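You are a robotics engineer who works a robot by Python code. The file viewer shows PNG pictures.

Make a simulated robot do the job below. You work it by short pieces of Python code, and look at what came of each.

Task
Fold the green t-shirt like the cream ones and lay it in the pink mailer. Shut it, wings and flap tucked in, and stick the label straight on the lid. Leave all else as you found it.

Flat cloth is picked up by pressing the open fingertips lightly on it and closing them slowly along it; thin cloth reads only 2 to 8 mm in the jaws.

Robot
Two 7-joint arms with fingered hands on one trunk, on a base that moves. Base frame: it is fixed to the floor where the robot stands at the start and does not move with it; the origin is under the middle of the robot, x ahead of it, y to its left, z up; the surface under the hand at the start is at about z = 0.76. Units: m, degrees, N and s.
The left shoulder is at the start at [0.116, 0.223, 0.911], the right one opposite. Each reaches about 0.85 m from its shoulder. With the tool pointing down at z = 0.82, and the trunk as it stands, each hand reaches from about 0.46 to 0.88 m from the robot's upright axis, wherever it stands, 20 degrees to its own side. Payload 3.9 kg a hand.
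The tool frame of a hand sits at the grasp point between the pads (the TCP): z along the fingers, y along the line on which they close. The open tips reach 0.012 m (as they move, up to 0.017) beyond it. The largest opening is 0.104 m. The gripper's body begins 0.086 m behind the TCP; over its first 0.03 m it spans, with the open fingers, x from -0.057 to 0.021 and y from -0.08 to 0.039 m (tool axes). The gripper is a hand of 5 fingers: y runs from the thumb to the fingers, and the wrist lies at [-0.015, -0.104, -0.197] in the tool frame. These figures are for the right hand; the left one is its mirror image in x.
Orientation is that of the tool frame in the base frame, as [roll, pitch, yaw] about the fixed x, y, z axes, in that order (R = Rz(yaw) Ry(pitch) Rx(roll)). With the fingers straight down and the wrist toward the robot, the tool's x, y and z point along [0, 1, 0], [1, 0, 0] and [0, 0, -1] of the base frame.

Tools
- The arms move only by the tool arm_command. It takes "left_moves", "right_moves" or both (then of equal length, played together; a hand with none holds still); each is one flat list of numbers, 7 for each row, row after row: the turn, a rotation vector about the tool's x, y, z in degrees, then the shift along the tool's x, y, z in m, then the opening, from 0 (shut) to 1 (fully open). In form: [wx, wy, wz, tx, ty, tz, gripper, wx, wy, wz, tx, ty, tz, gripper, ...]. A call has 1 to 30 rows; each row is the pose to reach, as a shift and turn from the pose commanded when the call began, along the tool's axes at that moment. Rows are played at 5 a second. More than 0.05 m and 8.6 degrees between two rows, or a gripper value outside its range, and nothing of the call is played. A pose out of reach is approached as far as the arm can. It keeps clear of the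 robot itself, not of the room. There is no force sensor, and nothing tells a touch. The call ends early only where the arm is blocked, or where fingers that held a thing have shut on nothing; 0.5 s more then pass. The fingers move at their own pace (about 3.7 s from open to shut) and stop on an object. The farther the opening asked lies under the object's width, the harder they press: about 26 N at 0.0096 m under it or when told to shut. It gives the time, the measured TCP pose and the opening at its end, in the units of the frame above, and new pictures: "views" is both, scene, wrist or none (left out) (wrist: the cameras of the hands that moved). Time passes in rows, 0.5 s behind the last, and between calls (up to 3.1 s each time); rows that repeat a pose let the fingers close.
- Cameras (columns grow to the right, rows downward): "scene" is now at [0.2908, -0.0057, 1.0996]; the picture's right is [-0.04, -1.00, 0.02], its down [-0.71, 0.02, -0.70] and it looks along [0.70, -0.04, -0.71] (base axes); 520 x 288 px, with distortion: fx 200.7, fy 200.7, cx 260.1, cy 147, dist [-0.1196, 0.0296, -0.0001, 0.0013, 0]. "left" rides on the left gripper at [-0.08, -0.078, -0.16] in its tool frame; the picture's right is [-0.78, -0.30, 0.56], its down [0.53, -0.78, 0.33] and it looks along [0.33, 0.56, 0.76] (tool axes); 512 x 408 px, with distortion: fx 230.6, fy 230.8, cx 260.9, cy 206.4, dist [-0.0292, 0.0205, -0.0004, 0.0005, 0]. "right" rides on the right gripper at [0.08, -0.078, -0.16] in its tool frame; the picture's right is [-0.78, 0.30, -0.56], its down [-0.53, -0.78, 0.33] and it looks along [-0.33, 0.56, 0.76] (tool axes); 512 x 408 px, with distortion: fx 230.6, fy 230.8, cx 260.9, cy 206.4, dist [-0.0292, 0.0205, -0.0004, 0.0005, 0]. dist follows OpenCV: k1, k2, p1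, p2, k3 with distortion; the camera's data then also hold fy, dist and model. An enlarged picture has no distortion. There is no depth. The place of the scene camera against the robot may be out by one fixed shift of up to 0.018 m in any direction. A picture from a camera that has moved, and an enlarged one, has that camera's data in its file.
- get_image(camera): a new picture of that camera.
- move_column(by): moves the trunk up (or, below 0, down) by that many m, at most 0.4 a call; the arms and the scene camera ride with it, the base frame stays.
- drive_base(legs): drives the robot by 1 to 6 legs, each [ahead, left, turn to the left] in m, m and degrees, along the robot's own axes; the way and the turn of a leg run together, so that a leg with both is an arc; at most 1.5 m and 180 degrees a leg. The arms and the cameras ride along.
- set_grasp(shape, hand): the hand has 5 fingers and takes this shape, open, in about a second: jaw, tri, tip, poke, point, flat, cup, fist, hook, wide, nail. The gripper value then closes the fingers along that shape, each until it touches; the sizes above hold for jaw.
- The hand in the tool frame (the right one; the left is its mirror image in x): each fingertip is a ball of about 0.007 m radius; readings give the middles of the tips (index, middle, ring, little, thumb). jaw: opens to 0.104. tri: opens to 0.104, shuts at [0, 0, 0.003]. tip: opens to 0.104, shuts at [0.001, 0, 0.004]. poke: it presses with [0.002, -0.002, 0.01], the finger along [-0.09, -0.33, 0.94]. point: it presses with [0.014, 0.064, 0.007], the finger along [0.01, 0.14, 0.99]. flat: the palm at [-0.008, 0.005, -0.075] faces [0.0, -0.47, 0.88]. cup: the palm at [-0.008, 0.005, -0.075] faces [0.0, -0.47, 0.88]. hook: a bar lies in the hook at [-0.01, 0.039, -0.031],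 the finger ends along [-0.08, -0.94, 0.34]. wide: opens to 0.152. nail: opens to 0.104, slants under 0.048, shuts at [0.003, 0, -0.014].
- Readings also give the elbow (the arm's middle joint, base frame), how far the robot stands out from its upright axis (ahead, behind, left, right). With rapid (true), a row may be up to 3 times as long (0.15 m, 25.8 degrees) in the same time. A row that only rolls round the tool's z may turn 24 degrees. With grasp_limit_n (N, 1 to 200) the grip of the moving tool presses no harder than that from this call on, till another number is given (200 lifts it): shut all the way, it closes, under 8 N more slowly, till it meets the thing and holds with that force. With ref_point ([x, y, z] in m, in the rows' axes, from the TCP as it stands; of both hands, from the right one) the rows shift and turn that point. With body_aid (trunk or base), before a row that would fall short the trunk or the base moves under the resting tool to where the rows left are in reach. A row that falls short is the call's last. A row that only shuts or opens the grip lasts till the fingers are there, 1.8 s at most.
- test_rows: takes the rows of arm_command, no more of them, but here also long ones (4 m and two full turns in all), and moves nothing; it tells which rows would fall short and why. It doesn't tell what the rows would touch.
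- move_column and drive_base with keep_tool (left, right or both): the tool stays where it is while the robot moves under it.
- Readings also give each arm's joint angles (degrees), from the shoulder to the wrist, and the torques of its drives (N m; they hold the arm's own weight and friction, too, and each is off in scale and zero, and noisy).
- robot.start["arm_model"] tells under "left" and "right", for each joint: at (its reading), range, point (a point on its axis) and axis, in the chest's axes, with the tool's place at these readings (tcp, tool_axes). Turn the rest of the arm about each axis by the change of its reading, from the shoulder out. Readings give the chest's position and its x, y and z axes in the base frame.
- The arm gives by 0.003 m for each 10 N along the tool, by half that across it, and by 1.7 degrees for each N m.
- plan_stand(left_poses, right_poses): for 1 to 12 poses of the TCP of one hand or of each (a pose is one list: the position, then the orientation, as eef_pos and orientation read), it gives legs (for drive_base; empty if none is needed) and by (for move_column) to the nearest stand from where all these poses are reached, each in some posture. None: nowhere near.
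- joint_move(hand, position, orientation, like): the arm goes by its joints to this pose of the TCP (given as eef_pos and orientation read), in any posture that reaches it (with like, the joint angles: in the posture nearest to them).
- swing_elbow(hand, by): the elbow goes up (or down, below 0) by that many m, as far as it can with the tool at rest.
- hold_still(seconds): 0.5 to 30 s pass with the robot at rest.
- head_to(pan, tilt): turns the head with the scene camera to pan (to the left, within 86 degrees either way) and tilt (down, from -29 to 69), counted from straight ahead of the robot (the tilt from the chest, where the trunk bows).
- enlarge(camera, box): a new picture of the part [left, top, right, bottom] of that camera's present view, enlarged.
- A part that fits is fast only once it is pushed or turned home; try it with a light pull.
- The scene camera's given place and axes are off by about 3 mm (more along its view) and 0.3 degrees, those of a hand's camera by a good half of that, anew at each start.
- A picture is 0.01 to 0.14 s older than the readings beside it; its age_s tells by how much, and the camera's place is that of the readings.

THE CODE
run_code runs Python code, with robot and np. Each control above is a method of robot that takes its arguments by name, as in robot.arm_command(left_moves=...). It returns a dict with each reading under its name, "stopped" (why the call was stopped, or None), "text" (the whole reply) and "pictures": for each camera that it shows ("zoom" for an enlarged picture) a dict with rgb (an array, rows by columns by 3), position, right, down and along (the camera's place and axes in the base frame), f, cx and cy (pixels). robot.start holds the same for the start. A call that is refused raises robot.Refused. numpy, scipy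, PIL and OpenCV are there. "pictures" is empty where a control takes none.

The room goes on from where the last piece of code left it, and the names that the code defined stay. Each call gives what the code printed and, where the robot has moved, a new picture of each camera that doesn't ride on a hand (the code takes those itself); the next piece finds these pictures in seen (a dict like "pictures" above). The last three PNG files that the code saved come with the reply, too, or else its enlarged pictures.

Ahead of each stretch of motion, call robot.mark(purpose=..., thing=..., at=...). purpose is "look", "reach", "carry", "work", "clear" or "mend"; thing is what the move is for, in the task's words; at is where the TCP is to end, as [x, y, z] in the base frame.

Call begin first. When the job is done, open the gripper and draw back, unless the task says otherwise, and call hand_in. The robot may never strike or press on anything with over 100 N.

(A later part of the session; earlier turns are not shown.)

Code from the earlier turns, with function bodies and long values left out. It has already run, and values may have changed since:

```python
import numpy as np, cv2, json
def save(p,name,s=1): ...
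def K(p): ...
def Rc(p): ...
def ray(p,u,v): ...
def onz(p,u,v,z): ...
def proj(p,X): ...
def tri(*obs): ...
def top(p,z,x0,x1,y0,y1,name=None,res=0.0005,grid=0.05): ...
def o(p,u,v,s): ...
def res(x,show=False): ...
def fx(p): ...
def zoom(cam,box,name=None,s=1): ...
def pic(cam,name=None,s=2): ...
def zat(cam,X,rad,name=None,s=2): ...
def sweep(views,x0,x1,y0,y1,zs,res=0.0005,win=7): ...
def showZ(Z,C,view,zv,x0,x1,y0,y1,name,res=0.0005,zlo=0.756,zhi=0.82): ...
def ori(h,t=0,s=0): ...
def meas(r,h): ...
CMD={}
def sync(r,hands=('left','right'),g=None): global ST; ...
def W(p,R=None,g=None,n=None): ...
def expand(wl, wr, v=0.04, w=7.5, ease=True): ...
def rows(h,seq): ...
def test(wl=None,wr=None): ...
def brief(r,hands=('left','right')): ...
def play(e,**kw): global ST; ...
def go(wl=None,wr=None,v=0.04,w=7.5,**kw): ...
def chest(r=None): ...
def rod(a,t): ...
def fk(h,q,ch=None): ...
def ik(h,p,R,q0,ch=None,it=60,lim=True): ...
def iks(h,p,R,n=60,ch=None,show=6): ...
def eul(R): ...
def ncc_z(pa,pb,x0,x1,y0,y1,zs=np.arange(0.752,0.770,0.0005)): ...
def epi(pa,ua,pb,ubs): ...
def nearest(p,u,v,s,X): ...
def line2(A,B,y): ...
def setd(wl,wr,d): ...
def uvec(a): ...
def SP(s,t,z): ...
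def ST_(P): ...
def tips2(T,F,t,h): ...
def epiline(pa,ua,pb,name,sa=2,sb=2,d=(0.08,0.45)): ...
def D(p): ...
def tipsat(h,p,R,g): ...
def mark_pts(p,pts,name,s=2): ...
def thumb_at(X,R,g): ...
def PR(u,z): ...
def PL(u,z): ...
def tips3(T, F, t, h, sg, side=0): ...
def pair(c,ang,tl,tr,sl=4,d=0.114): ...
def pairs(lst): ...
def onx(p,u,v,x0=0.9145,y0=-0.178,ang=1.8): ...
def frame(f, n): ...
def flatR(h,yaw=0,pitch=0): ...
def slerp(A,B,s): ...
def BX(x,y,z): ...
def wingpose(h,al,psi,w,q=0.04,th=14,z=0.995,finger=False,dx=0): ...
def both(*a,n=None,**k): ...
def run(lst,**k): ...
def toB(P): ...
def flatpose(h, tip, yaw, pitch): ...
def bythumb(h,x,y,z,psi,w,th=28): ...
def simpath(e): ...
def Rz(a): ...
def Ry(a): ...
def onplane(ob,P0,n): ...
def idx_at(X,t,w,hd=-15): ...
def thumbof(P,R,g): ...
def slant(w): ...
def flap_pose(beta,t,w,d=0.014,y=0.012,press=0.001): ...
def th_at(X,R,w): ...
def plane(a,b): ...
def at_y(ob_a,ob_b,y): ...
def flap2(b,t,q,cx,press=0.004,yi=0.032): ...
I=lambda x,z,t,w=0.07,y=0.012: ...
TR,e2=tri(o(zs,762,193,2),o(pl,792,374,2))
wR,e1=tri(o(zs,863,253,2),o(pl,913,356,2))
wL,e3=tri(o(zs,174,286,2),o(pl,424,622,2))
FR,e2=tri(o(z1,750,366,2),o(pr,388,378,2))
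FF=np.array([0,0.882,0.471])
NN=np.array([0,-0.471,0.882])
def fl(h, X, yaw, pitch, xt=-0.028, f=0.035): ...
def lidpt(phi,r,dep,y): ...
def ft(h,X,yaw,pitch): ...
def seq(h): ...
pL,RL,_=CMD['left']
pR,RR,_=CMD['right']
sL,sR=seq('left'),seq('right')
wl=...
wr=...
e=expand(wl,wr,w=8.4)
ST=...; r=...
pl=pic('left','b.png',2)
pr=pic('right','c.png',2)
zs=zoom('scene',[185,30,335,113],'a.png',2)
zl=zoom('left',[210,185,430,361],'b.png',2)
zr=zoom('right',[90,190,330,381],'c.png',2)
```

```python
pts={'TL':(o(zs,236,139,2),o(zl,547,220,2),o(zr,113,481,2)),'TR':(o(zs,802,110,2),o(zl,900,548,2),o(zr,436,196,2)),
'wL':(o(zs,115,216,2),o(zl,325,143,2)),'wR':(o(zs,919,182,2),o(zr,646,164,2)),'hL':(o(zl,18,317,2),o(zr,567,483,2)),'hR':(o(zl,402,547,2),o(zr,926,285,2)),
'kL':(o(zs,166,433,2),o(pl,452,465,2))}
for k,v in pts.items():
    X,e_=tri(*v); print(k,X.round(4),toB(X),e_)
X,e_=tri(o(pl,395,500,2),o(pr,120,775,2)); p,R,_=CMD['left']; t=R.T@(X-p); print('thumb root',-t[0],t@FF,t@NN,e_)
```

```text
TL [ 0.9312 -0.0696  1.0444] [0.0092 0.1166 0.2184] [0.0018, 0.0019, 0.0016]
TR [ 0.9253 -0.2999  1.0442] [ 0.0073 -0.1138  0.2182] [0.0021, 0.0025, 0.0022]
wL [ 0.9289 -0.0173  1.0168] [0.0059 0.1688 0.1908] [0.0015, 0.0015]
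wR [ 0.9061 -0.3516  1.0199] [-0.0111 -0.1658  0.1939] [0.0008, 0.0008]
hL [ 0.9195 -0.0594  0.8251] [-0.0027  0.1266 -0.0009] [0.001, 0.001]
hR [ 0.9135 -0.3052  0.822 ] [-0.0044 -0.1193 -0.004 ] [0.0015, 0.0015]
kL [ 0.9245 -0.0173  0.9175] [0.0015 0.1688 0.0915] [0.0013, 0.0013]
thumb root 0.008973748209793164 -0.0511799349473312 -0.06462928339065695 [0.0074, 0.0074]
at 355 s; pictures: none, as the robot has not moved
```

```python
HB=np.array([0.918,-0.184,0.826]); YAW=-1.5
def wp(h,al,lead=0.002,cx=0.0075,gam=3,pit=32,dz=0.0,dx=0):
    sg=1 if h=='left' else -1; a=np.radians(al)
    return ft(h,BX(cx-0.055*np.sin(a)+0.053+dx,sg*(0.1125+0.055*np.cos(a)+0.0015*np.sin(a)-lead),0.826+0.148+dz),gam,pit)
wl=[W(*wp('left',3,-0.02),1.0,3),W(*wp('left',3,0.002),None,3)]+[W(*wp('left',3,0.003),None,2)]*5
wr=[W(*wp('right',17,-0.02),1.0,3),W(*wp('right',17,0.001),None,3)]+[W(*wp('right',a,l),None,2) for a,l in [(30,0.005),(45,0.004),(60,0.003),(75,0.002),(90,0.001)]]
robot.mark(purpose='work',thing='wings of the pink mailer',at=wr[-1][0].tolist())
r=go(wl,wr)
for h,sx in (('left',-1),('right',1)):
    print(h,r[h+'_grip_width'],[(round(t[0]*sx,4),round(float(np.array(t)@FF),4),round(float(np.array(t)@NN),4)) for t in r[h+'_fingertips']])
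ps=pic('scene','a.png',2); pl=pic('left','b.png',2); pr=pic('right','c.png',2)
```

```text
left pos [ 0.9168 -0.0722  1.033 ] err mm [ 0.9  4.  -0.6] ang err 0.7 w 0.0959 q [82.3, 41.0, -60.5, 93.2, 53.9, -53.2, 131.0] elbow [0.581, 0.289, 1.023] tq [15.22, -2.77, 7.44, 4.19, 0.31, 1.74, 0.12]
right pos [ 0.8588 -0.241   1.0328] err mm [-0.7 -2.3 -0.8] ang err 0.8 w 0.0 q [112.3, 42.0, -104.0, 93.7, 77.4, -27.0, 130.9] elbow [0.456, -0.554, 1.142] tq [16.66, -3.78, 8.43, -0.34, -0.13, 1.82, 0.15]
t 358.9 stopped None chest [0.2341, -0.0895, 1.0853]
left 0.0959 [(0.0117, 0.0733, -0.0673), (-0.0106, 0.0854, -0.0665), (-0.0326, 0.0749, -0.0675), (-0.0549, 0.0497, -0.0704), (0.0397, 0.0281, -0.0683)]
right 0.0 [(0.0118, 0.0727, -0.0669), (-0.0101, 0.0847, -0.0666), (-0.0326, 0.0762, -0.0772), (-0.0546, 0.051, -0.069), (0.0411, 0.0275, -0.0684)]
at 360 s; pictures: scene, a.png, b.png, c.png
```

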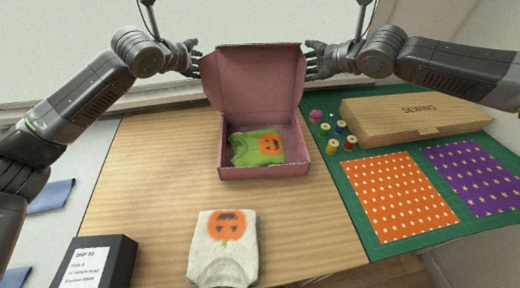

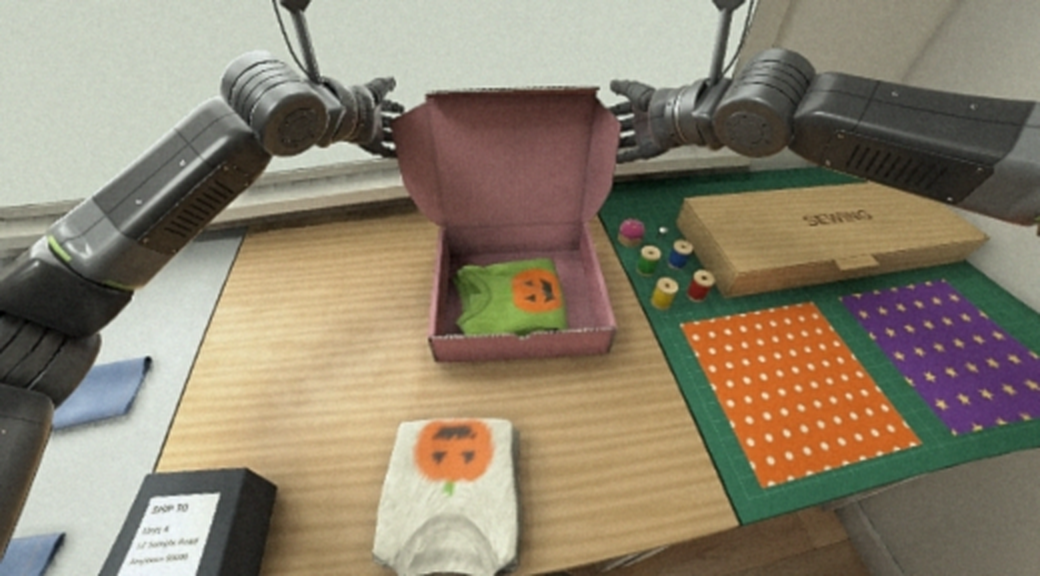

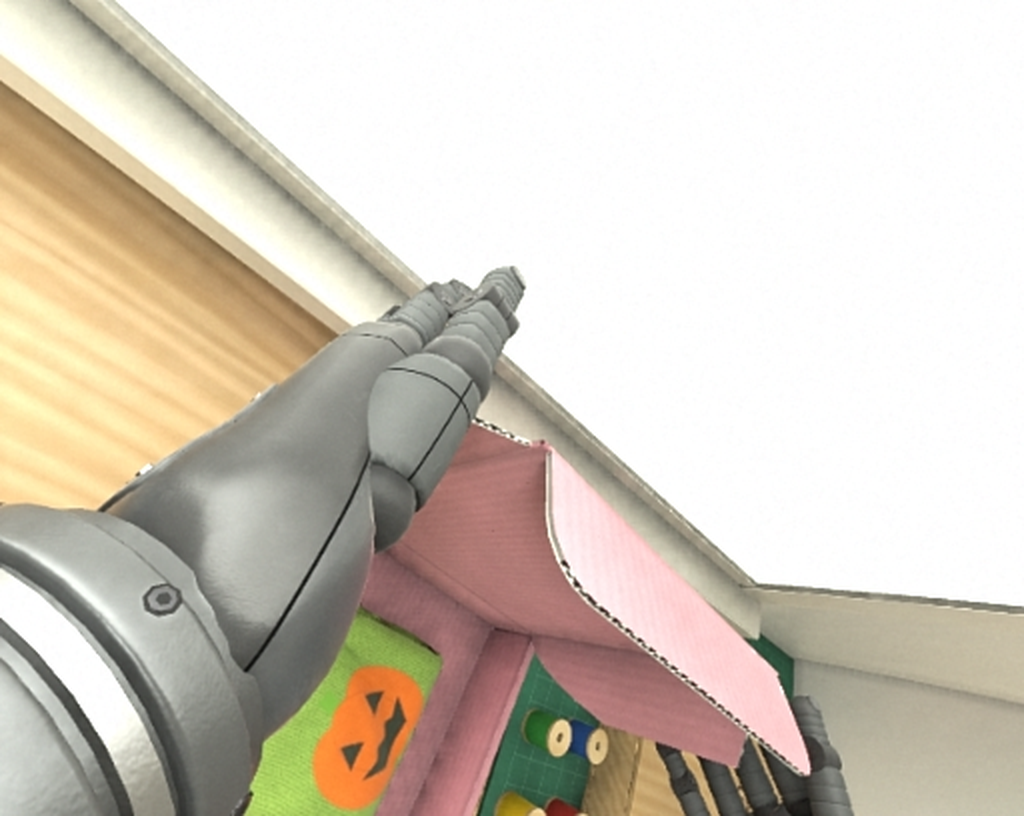

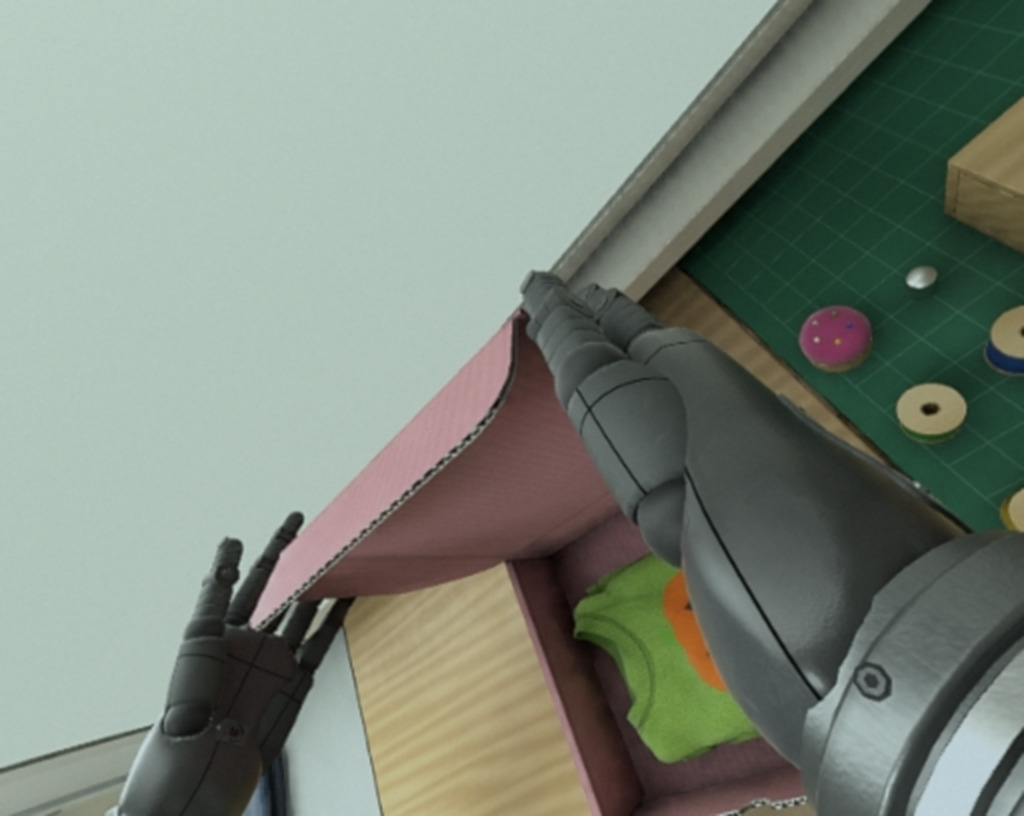

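```python
zs=zoom('scene',[180,30,335,116],'a.png',2); zl=zoom('left',[250,280,410,408],'b.png',2); zr=zoom('right',[90,230,250,358],'c.png',2)
```

```text
at 360 s; pictures: a.png, b.png, c.png
```

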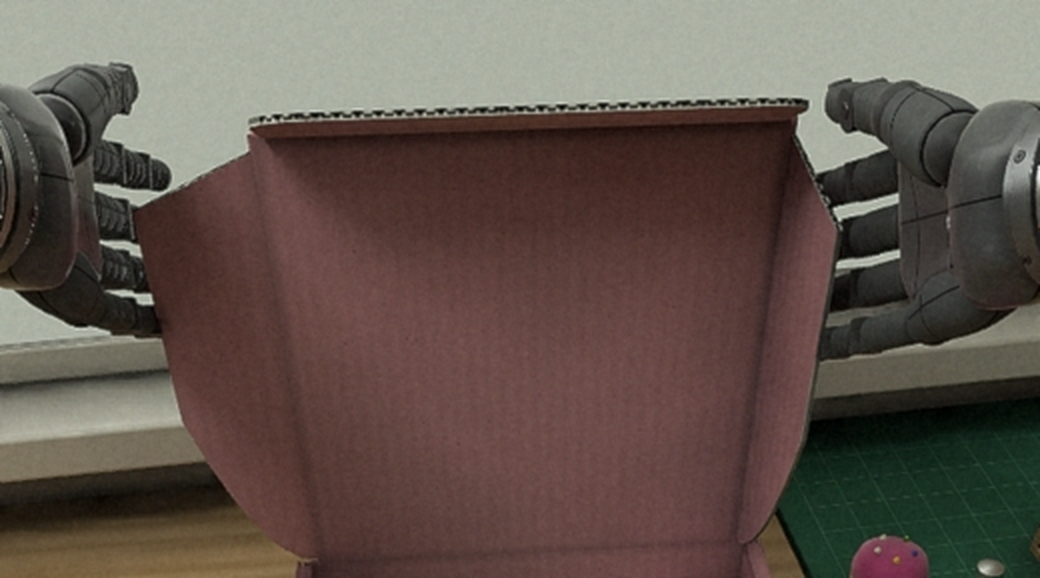

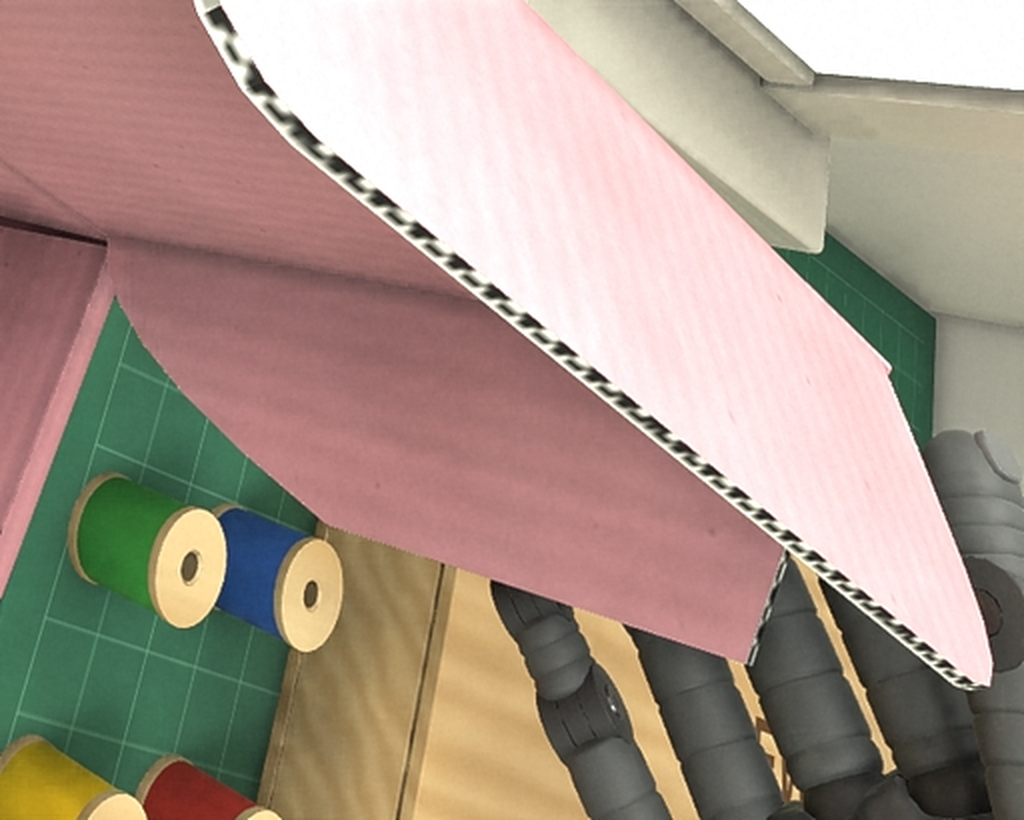

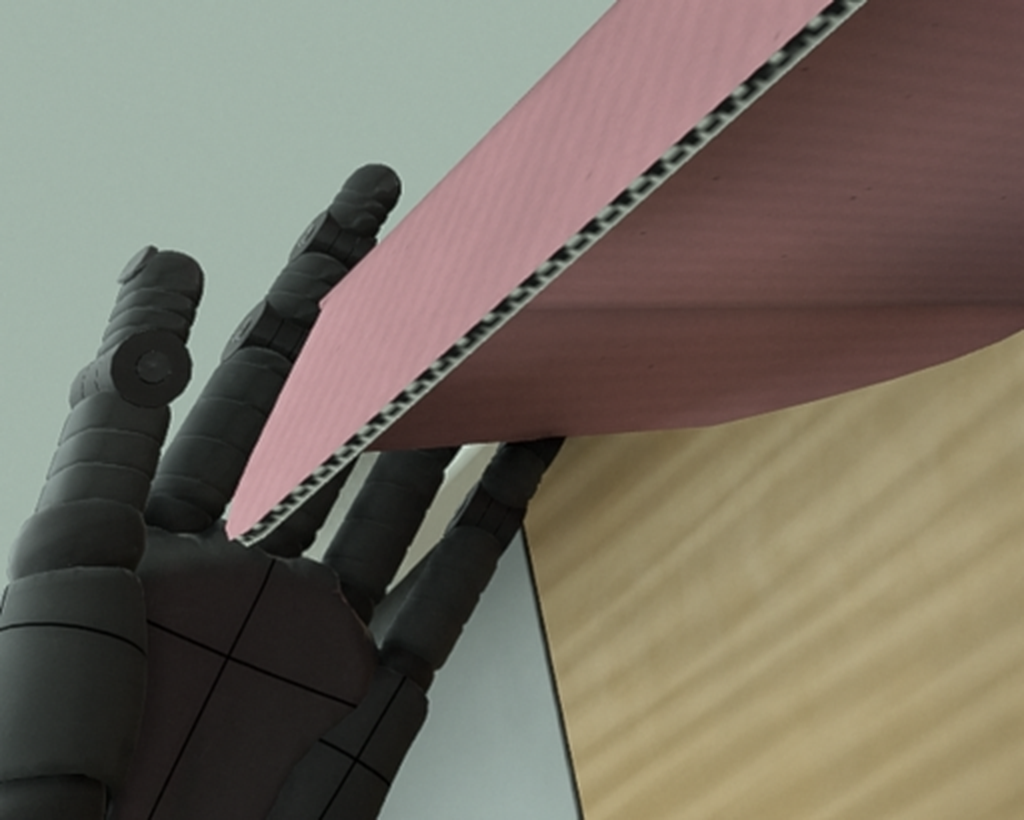

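```python
pts={'TL':(o(zs,248,130,2),o(pl,543,443,2),o(zr,321,303,2)),'TR':(o(zs,797,116,2),o(zl,891,371,2),o(pr,518,313,2)),
'wR':(o(zs,839,228,2),o(zl,750,664,2)),'kR':(o(zs,803,445,2),o(zl,325,523,2)),'kL':(o(zs,186,427,2),o(zr,712,426,2)),'hL':(o(zs,305,562,2),o(pr,507,563,2)),'hR':(o(zs,752,542,2),o(zl,108,243,2))}
for k,v in pts.items():
    X,e_=tri(*v); print(k,X.round(4),toB(X),e_)
print('wL',toB(onz(*o(zs,135,209,2),1.018)))
for h in ('left','right'):
    pm,Rm=meas(ST,h); print(h,[toB(pm+Rm@np.array(t)).tolist() for t in ST[h+'_fingertips']])
```

```text
TL [ 0.9341 -0.062   1.0444] [0.0129 0.1224 0.2184] [0.0038, 0.0031, 0.0014]
TR [ 0.9177 -0.2926  1.0443] [ 0.0025 -0.1086  0.2183] [0.0021, 0.0017, 0.0021]
wR [ 0.865  -0.3007  1.0206] [-0.0499 -0.118   0.1946] [0.0014, 0.0014]
kR [ 0.8602 -0.3007  0.9191] [-0.0547 -0.1182  0.0931] [0.0014, 0.0014]
kL [ 0.9153 -0.0137  0.9231] [-0.0071  0.1702  0.0971] [0.0017, 0.0017]
hL [ 0.915  -0.0581  0.8335] [-0.0063  0.1258  0.0075] [0.0001, 0.0001]
hR [ 0.9082 -0.3002  0.8208] [-0.0068 -0.1164 -0.0052] [0.0035, 0.0035]
wL [0.0097 0.1714 0.192 ]
left [[0.0677, 0.1758, 0.1791], [0.0662, 0.1754, 0.1538], [0.0458, 0.1776, 0.1406], [0.0128, 0.1822, 0.135], [0.0441, 0.1775, 0.2267]]
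right [[0.0134, -0.1224, 0.1789], [0.0119, -0.1224, 0.154], [-0.0068, -0.1342, 0.1396], [-0.0402, -0.1278, 0.1343], [-0.0092, -0.1244, 0.2278]]
at 360 s; pictures: none, as the robot has not moved
```

```python
wl=[W(*wp('left',12,0.014,gam=4),None,2),W(*wp('left',25,0.021,gam=5),None,2),W(*wp('left',40,0.020,gam=5),None,2)]
wr=[W(*wp('right',90,0.002),None,2),W(*wp('right',90,0.004),None,2),W(*wp('right',90,0.005),None,2)]
robot.mark(purpose='work',thing='wings of the pink mailer',at=wl[-1][0].tolist())
r=go(wl,wr)
for h in ('left','right'):
    pm,Rm=meas(ST,h); print(h,[toB(pm+Rm@np.array(t)).tolist() for t in ST[h+'_fingertips']],[round(float(np.array(t)@NN),4) for t in ST[h+'_fingertips']])
zs=zoom('scene',[180,30,335,116],'a.png',2); pl=pic('left','b.png',2); pr=pic('right','c.png',2)
```

```text
left pos [ 0.882  -0.0976  1.033 ] err mm [ 1.2  4.4 -0.6] ang err 1.2 w 0.0959 q [82.7, 41.0, -61.9, 100.1, 51.3, -56.2, 136.6] elbow [0.582, 0.289, 1.023] tq [14.6, -4.12, 7.7, 4.32, 0.32, 2.24, 0.19]
right pos [ 0.86   -0.2408  1.0327] err mm [ 0.4 -6.1 -0.9] ang err 1.0 w 0.0959 q [112.3, 41.9, -103.8, 93.8, 76.1, -27.4, 132.3] elbow [0.4571, -0.554, 1.141] tq [17.8, -5.87, 9.41, 1.89, 0.2, 2.41, 0.08]
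t 361.5 stopped None chest [0.2346, -0.09, 1.0845]
left [[0.0355, 0.1474, 0.1794], [0.034, 0.1473, 0.1541], [0.0129, 0.1495, 0.141], [-0.0197, 0.1539, 0.1347], [0.0121, 0.1494, 0.2272]] [-0.0673, -0.0665, -0.0667, -0.0683, -0.0683]
right [[0.0142, -0.1227, 0.179], [0.0121, -0.1248, 0.1533], [-0.0068, -0.1272, 0.1399], [-0.0406, -0.1321, 0.1339], [-0.0093, -0.1236, 0.2266]] [-0.0669, -0.0686, -0.07, -0.0734, -0.0675]
at 363 s; pictures: scene, a.png, b.png, c.png
```

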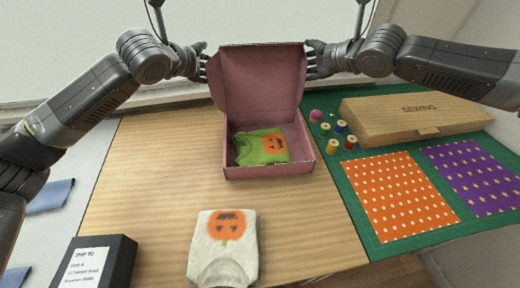

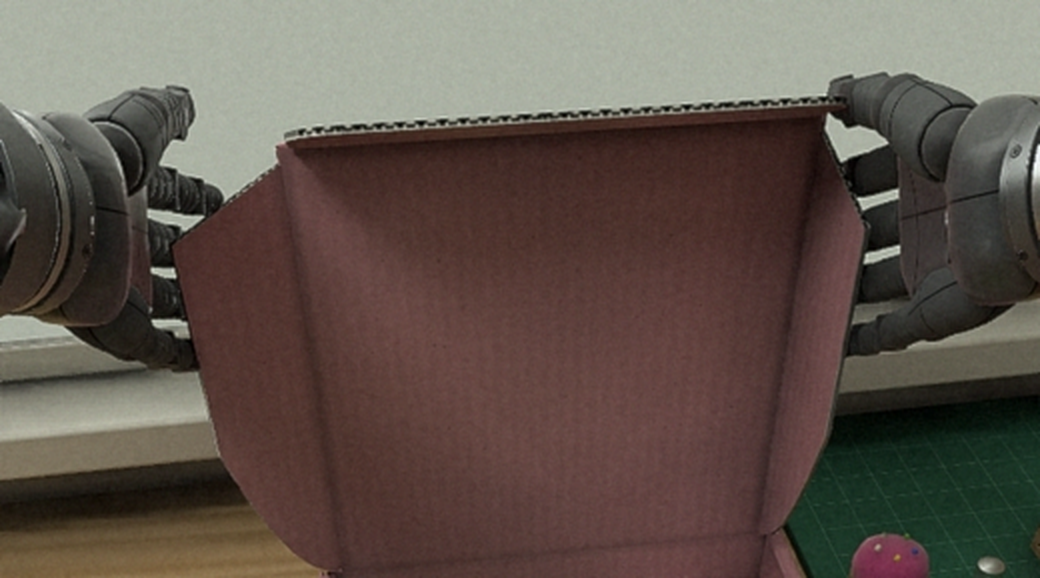

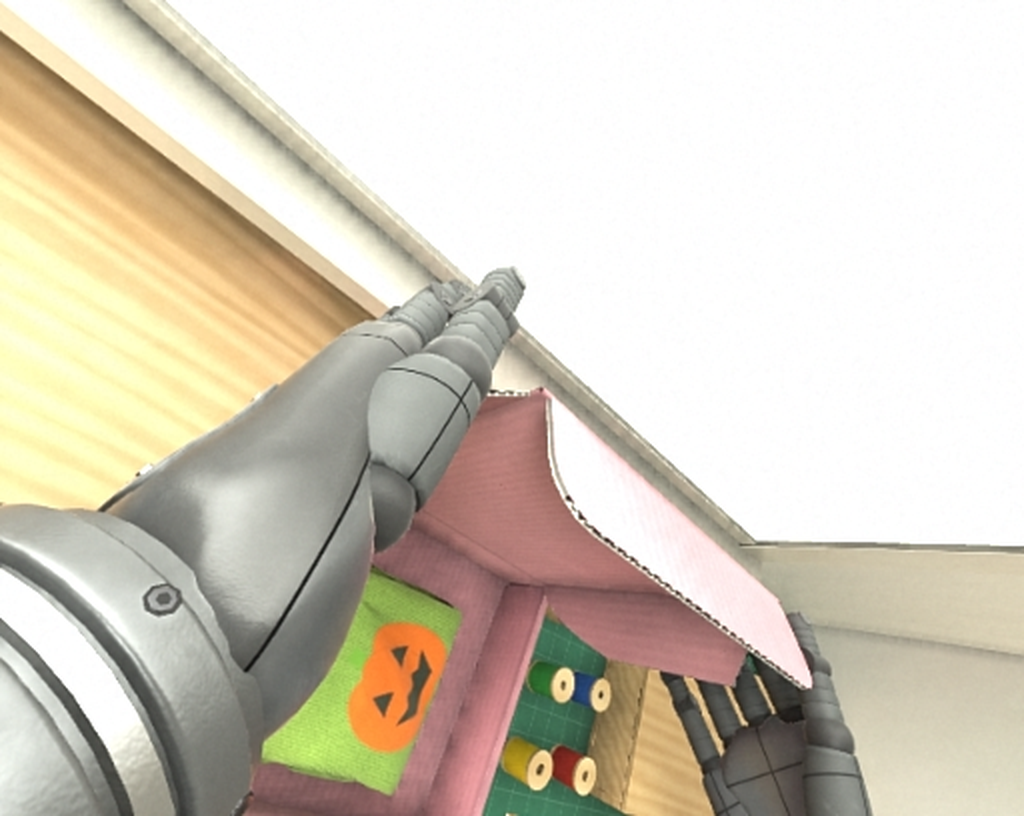

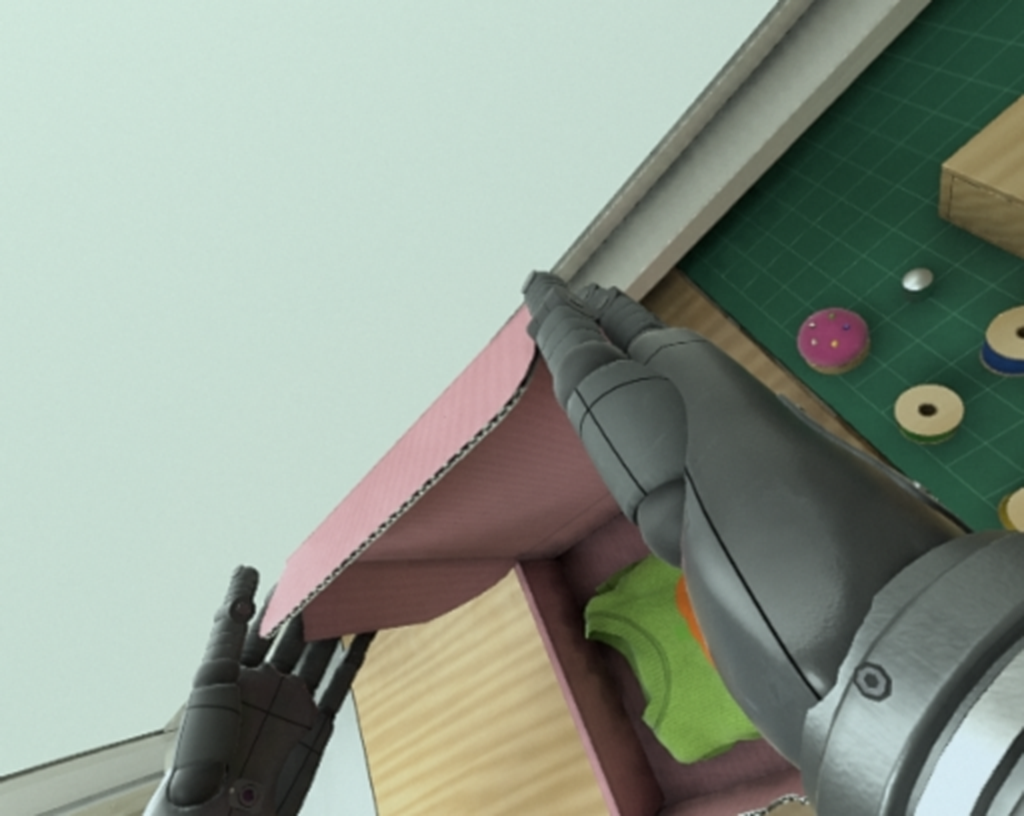

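```python
wl=[W(*wp('left',55,0.015,gam=3),None,2),W(*wp('left',72,0.010,gam=0),None,2),W(*wp('left',90,0.005,gam=-3),None,3)]
wr=[W(*wp('right',90,0.005,gam=1),None,2),W(*wp('right',90,0.005,gam=-1),None,2),W(*wp('right',90,0.005,gam=-3),None,3)]
robot.mark(purpose='work',thing='wings of the pink mailer',at=wl[-1][0].tolist())
r=go(wl,wr)
def rep():
    for h in ('left','right'):
        pm,Rm=meas(ST,h); print(h,[toB(pm+Rm@np.array(t)).tolist() for t in ST[h+'_fingertips']],[round(float(np.array(t)@NN),4) for t in ST[h+'_fingertips']])
rep()
zs=zoom('scene',[175,30,345,160],'a.png',2); pl=pic('left','b.png',2); pr=pic('right','c.png',2)
```

```text
left pos [ 0.8694 -0.1334  1.0332] err mm [ 0.9  3.3 -0.4] ang err 0.7 w 0.0959 q [82.4, 33.8, -62.6, 103.8, 37.7, -67.4, 152.0] elbow [0.599, 0.252, 1.016] tq [14.25, -3.57, 7.14, 3.76, -0.23, 1.83, 0.06]
right pos [ 0.8656 -0.2329  1.0323] err mm [-0.5 -4.3 -1.3] ang err 0.7 w 0.0959 q [111.0, 40.1, -101.7, 96.0, 61.7, -33.0, 149.0] elbow [0.465, -0.547, 1.138] tq [17.27, -4.42, 9.46, 0.94, -0.26, 2.28, 0.12]
t 364.6 stopped None chest [0.2345, -0.0902, 1.0845]
left [[0.0144, 0.1209, 0.1791], [0.0129, 0.1202, 0.1537], [-0.0064, 0.1214, 0.1408], [-0.0404, 0.1164, 0.135], [-0.0096, 0.1208, 0.227]] [-0.0673, -0.0665, -0.0687, -0.0657, -0.0691]
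right [[0.0144, -0.1204, 0.1786], [0.0107, -0.121, 0.1521], [-0.0077, -0.1202, 0.1396], [-0.0419, -0.1189, 0.1338], [-0.0101, -0.12, 0.2269]] [-0.0661, -0.0666, -0.0667, -0.0672, -0.0675]
at 366 s; pictures: scene, a.png, b.png, c.png
```

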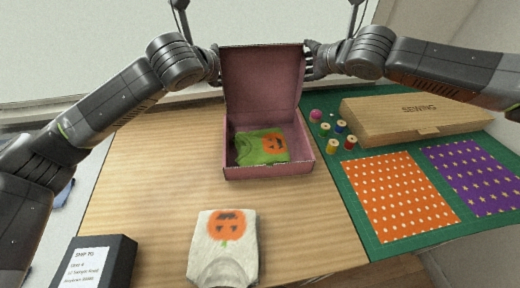

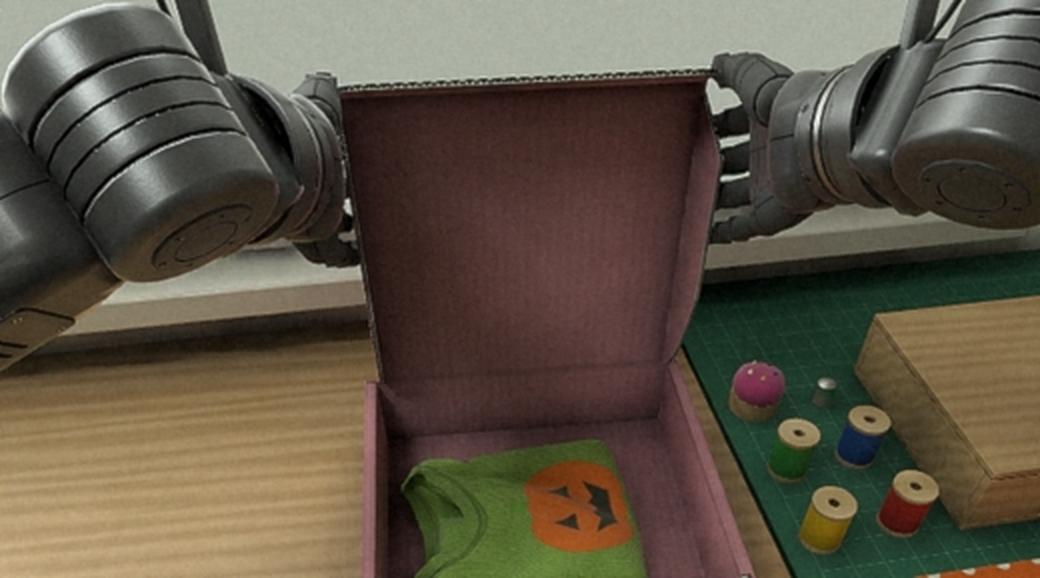

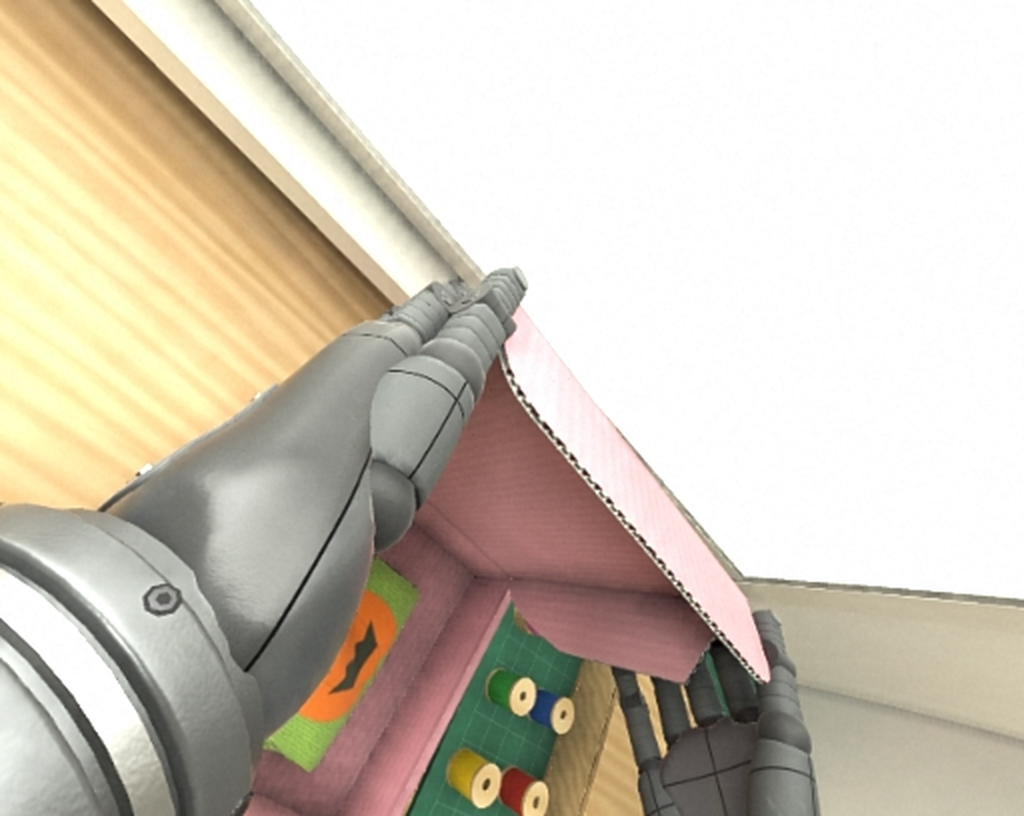

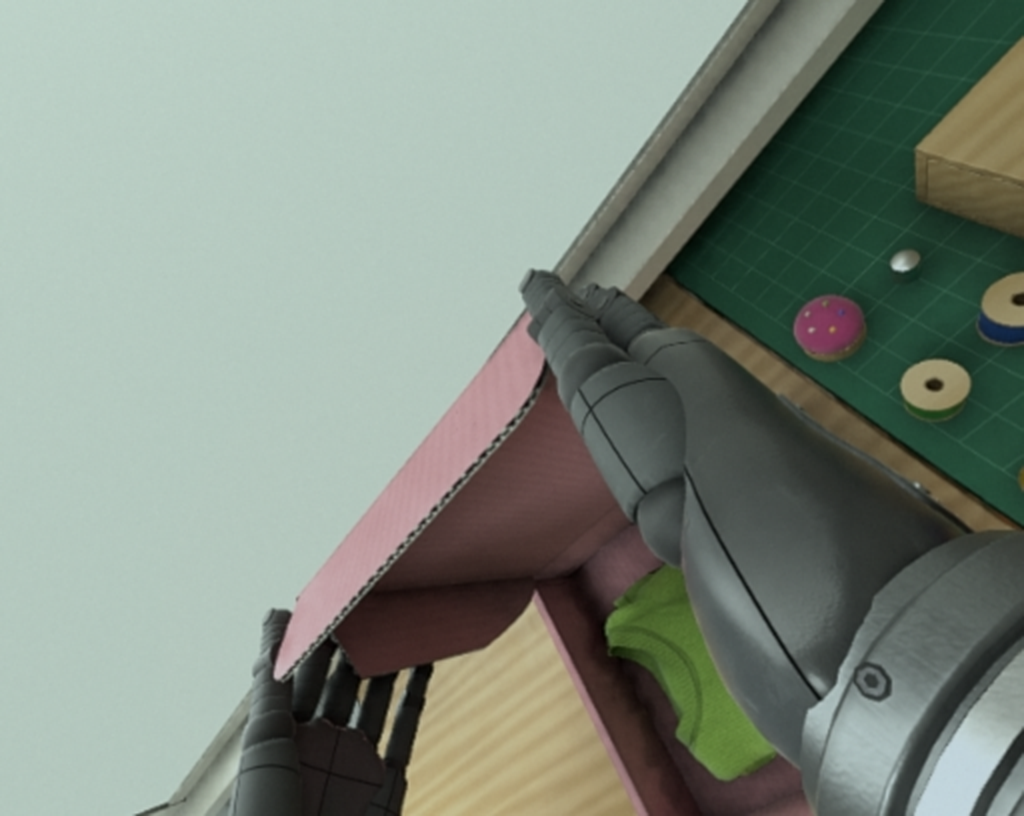

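```python
zs=zoom('scene',[195,35,335,185],'a.png',3); zl=zoom('left',[225,270,395,405],'b.png',2); zr=zoom('right',[130,260,310,403],'c.png',2); print(zs['rgb'].shape)
```

```text
(289, 520, 3)
at 366 s; pictures: a.png, b.png, c.png
```

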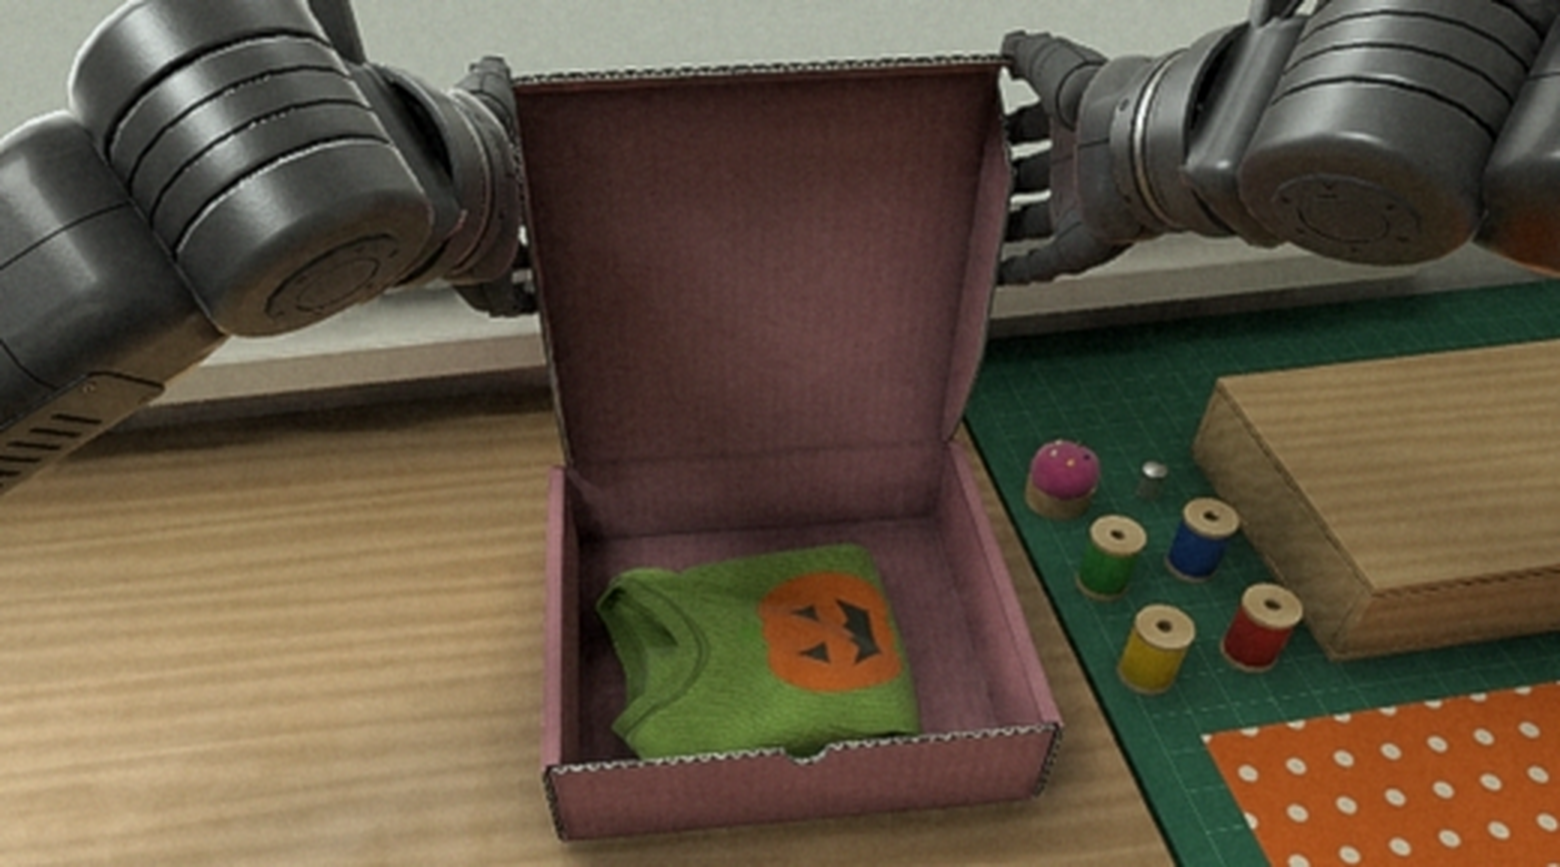

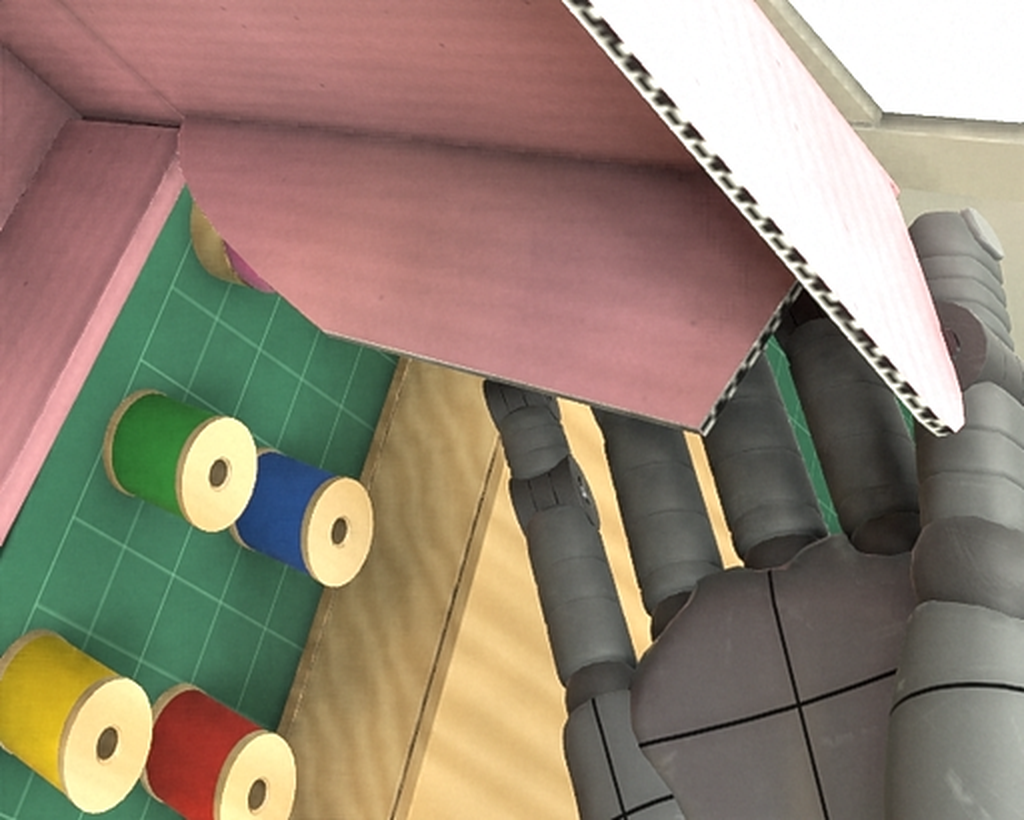

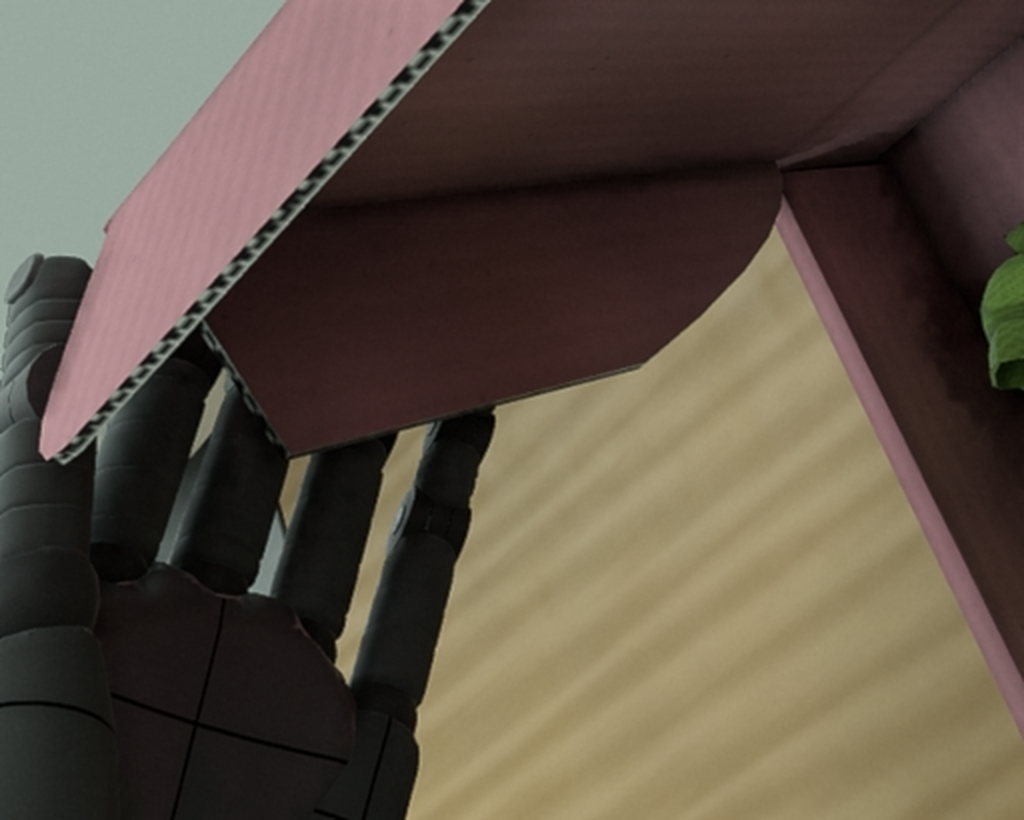

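```python
def lp(h,phi,pit,down=0.0,gam=-3,yy=None):
    sg=1 if h=='left' else -1
    X=lidpt(phi,R_L,D_L,sg*(Y_L if yy is None else yy))-[0,0,down]
    return fl(h,X,gam,pit,xt=-0.054,f=0.049)
p,R,_=CMD['left']; X=toB(p+R@(np.array([0.054,0,0])+0.049*FF-0.060*NN)); print(X)
a=np.radians(92.7); R_L=-X[0]*np.cos(a)+X[2]*np.sin(a); D_L=-X[0]*np.sin(a)-X[2]*np.cos(a); Y_L=X[1]; print(R_L,D_L,Y_L)
print(lp('left',92.7,32)[0],CMD['left'][0],lp('right',92.7,32)[0],CMD['right'][0])
st=[(82,31,0.003),(72,30,0.003),(62,29,0.002),(52,28,0.001),(42,28,0),(34,28,0),(28,28,0)]
wl=[W(*lp('left',*s),None,2) for s in st]; wr=[W(*lp('right',*s),None,2) for s in st]
simpath(expand(wl,wr)); test(wl,wr)
```

```text
[-0.041   0.1066  0.1358]
0.13371788054074016 0.04735154087981026 0.1066
[ 0.8684 -0.1367  1.0335] [ 0.8685 -0.1367  1.0336] [ 0.866  -0.2287  1.0335] [ 0.8661 -0.2286  1.0336]
left [ 81.  34. -63. 106.  36. -68. 154.] [0.597 0.255 1.008] 0.0
left [ 78.  36. -64. 112.  32. -69. 157.] [0.59  0.263 0.998] 0.0
left [ 76.  37. -65. 117.  27. -70. 160.] [0.584 0.269 0.987] 0.0
left [ 73.  38. -66. 121.  22. -71. 163.] [0.577 0.274 0.974] 0.0
left [ 70.  38. -68. 123.  18. -71. 165.] [0.569 0.278 0.961] 0.0
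left [ 67.  39. -69. 124.  14. -71. 167.] [0.563 0.28  0.95 ] 0.0
left [ 65.  39. -70. 124.  11. -70. 168.] [0.557 0.282 0.941] 0.0001
left [ 64.  39. -70. 124.  10. -69. 168.] [0.555 0.282 0.938] 0.0001
right [ 110.   41. -101.   99.   58.  -33.  153.] [ 0.462 -0.551  1.131] 0.0
right [ 107.   44. -100.  105.   49.  -35.  159.] [ 0.451 -0.564  1.118] 0.0
right [104.  47. -99. 111.  42. -37. 164.] [ 0.441 -0.573  1.104] 0.0
right [100.  49. -98. 115.  34. -38. 168.] [ 0.433 -0.581  1.088] 0.0
right [ 96.  50. -97. 118.  28. -39. 171.] [ 0.427 -0.585  1.072] 0.0
right [ 91.  51. -95. 119.  24. -40. 171.] [ 0.422 -0.587  1.052] 0.0002
right [ 86.  51. -93. 119.  21. -40. 171.] [ 0.418 -0.588  1.036] 0.0002
right [ 84.  51. -92. 119.  19. -40. 171.] [ 0.416 -0.588  1.029] 0.0002
every row is in reach
left fingertips at the last pose, as now bent (base frame): [[0.833, -0.065, 0.894], [0.833, -0.066, 0.869], [0.814, -0.065, 0.854], [0.78, -0.067, 0.846], [0.807, -0.065, 0.941]]
right fingertips at the last pose, as now bent (base frame): [[0.826, -0.298, 0.894], [0.825, -0.298, 0.868], [0.807, -0.301, 0.853], [0.773, -0.295, 0.846], [0.799, -0.297, 0.941]]
at 366 s; pictures: scene
```

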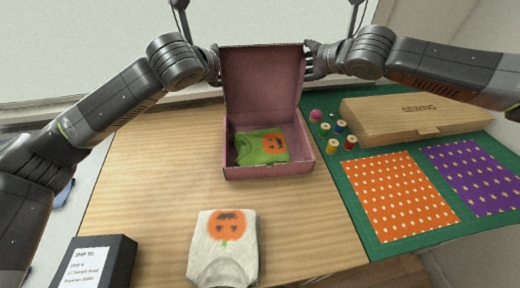

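```python
robot.mark(purpose='work',thing='lid of the pink mailer',at=wr[-1][0].tolist())
r=go(wl[:4],wr[:4]); rep()
zs=zoom('scene',[175,50,355,190],'a.png',2); pl=pic('left','b.png',2); pr=pic('right','c.png',2)
```

```text
left pos [ 0.7847 -0.1302  0.9749] err mm [-0.2  4.5  3. ] ang err 1.4 w 0.0959 q [59.7, 32.8, -53.2, 122.8, 16.5, -76.2, 152.9] elbow [0.556, 0.255, 0.917] tq [9.9, -2.79, 3.87, 3.9, 0.5, 1.84, -0.26]
right pos [ 0.7813 -0.2313  0.9764] err mm [-1.2 -5.1  4.5] ang err 1.1 w 0.0959 q [84.3, 50.2, -80.2, 117.3, 33.7, -44.8, 157.8] elbow [0.422, -0.584, 1.033] tq [10.88, -2.5, 4.1, 2.49, 0.41, 1.7, -0.18]
t 367.8 stopped None chest [0.2312, -0.0898, 1.0853]
left [[-0.069, 0.1226, 0.1264], [-0.0695, 0.1234, 0.1016], [-0.0883, 0.1194, 0.0848], [-0.1214, 0.1187, 0.0782], [-0.0959, 0.1223, 0.1709]] [-0.0673, -0.0678, -0.065, -0.0666, -0.0693]
right [[-0.0687, -0.1218, 0.128], [-0.0703, -0.1224, 0.1013], [-0.0905, -0.1238, 0.0854], [-0.1213, -0.1194, 0.0798], [-0.0968, -0.1228, 0.1746]] [-0.0661, -0.0666, -0.0693, -0.067, -0.0693]
at 369 s; pictures: scene, a.png, b.png, c.png
```

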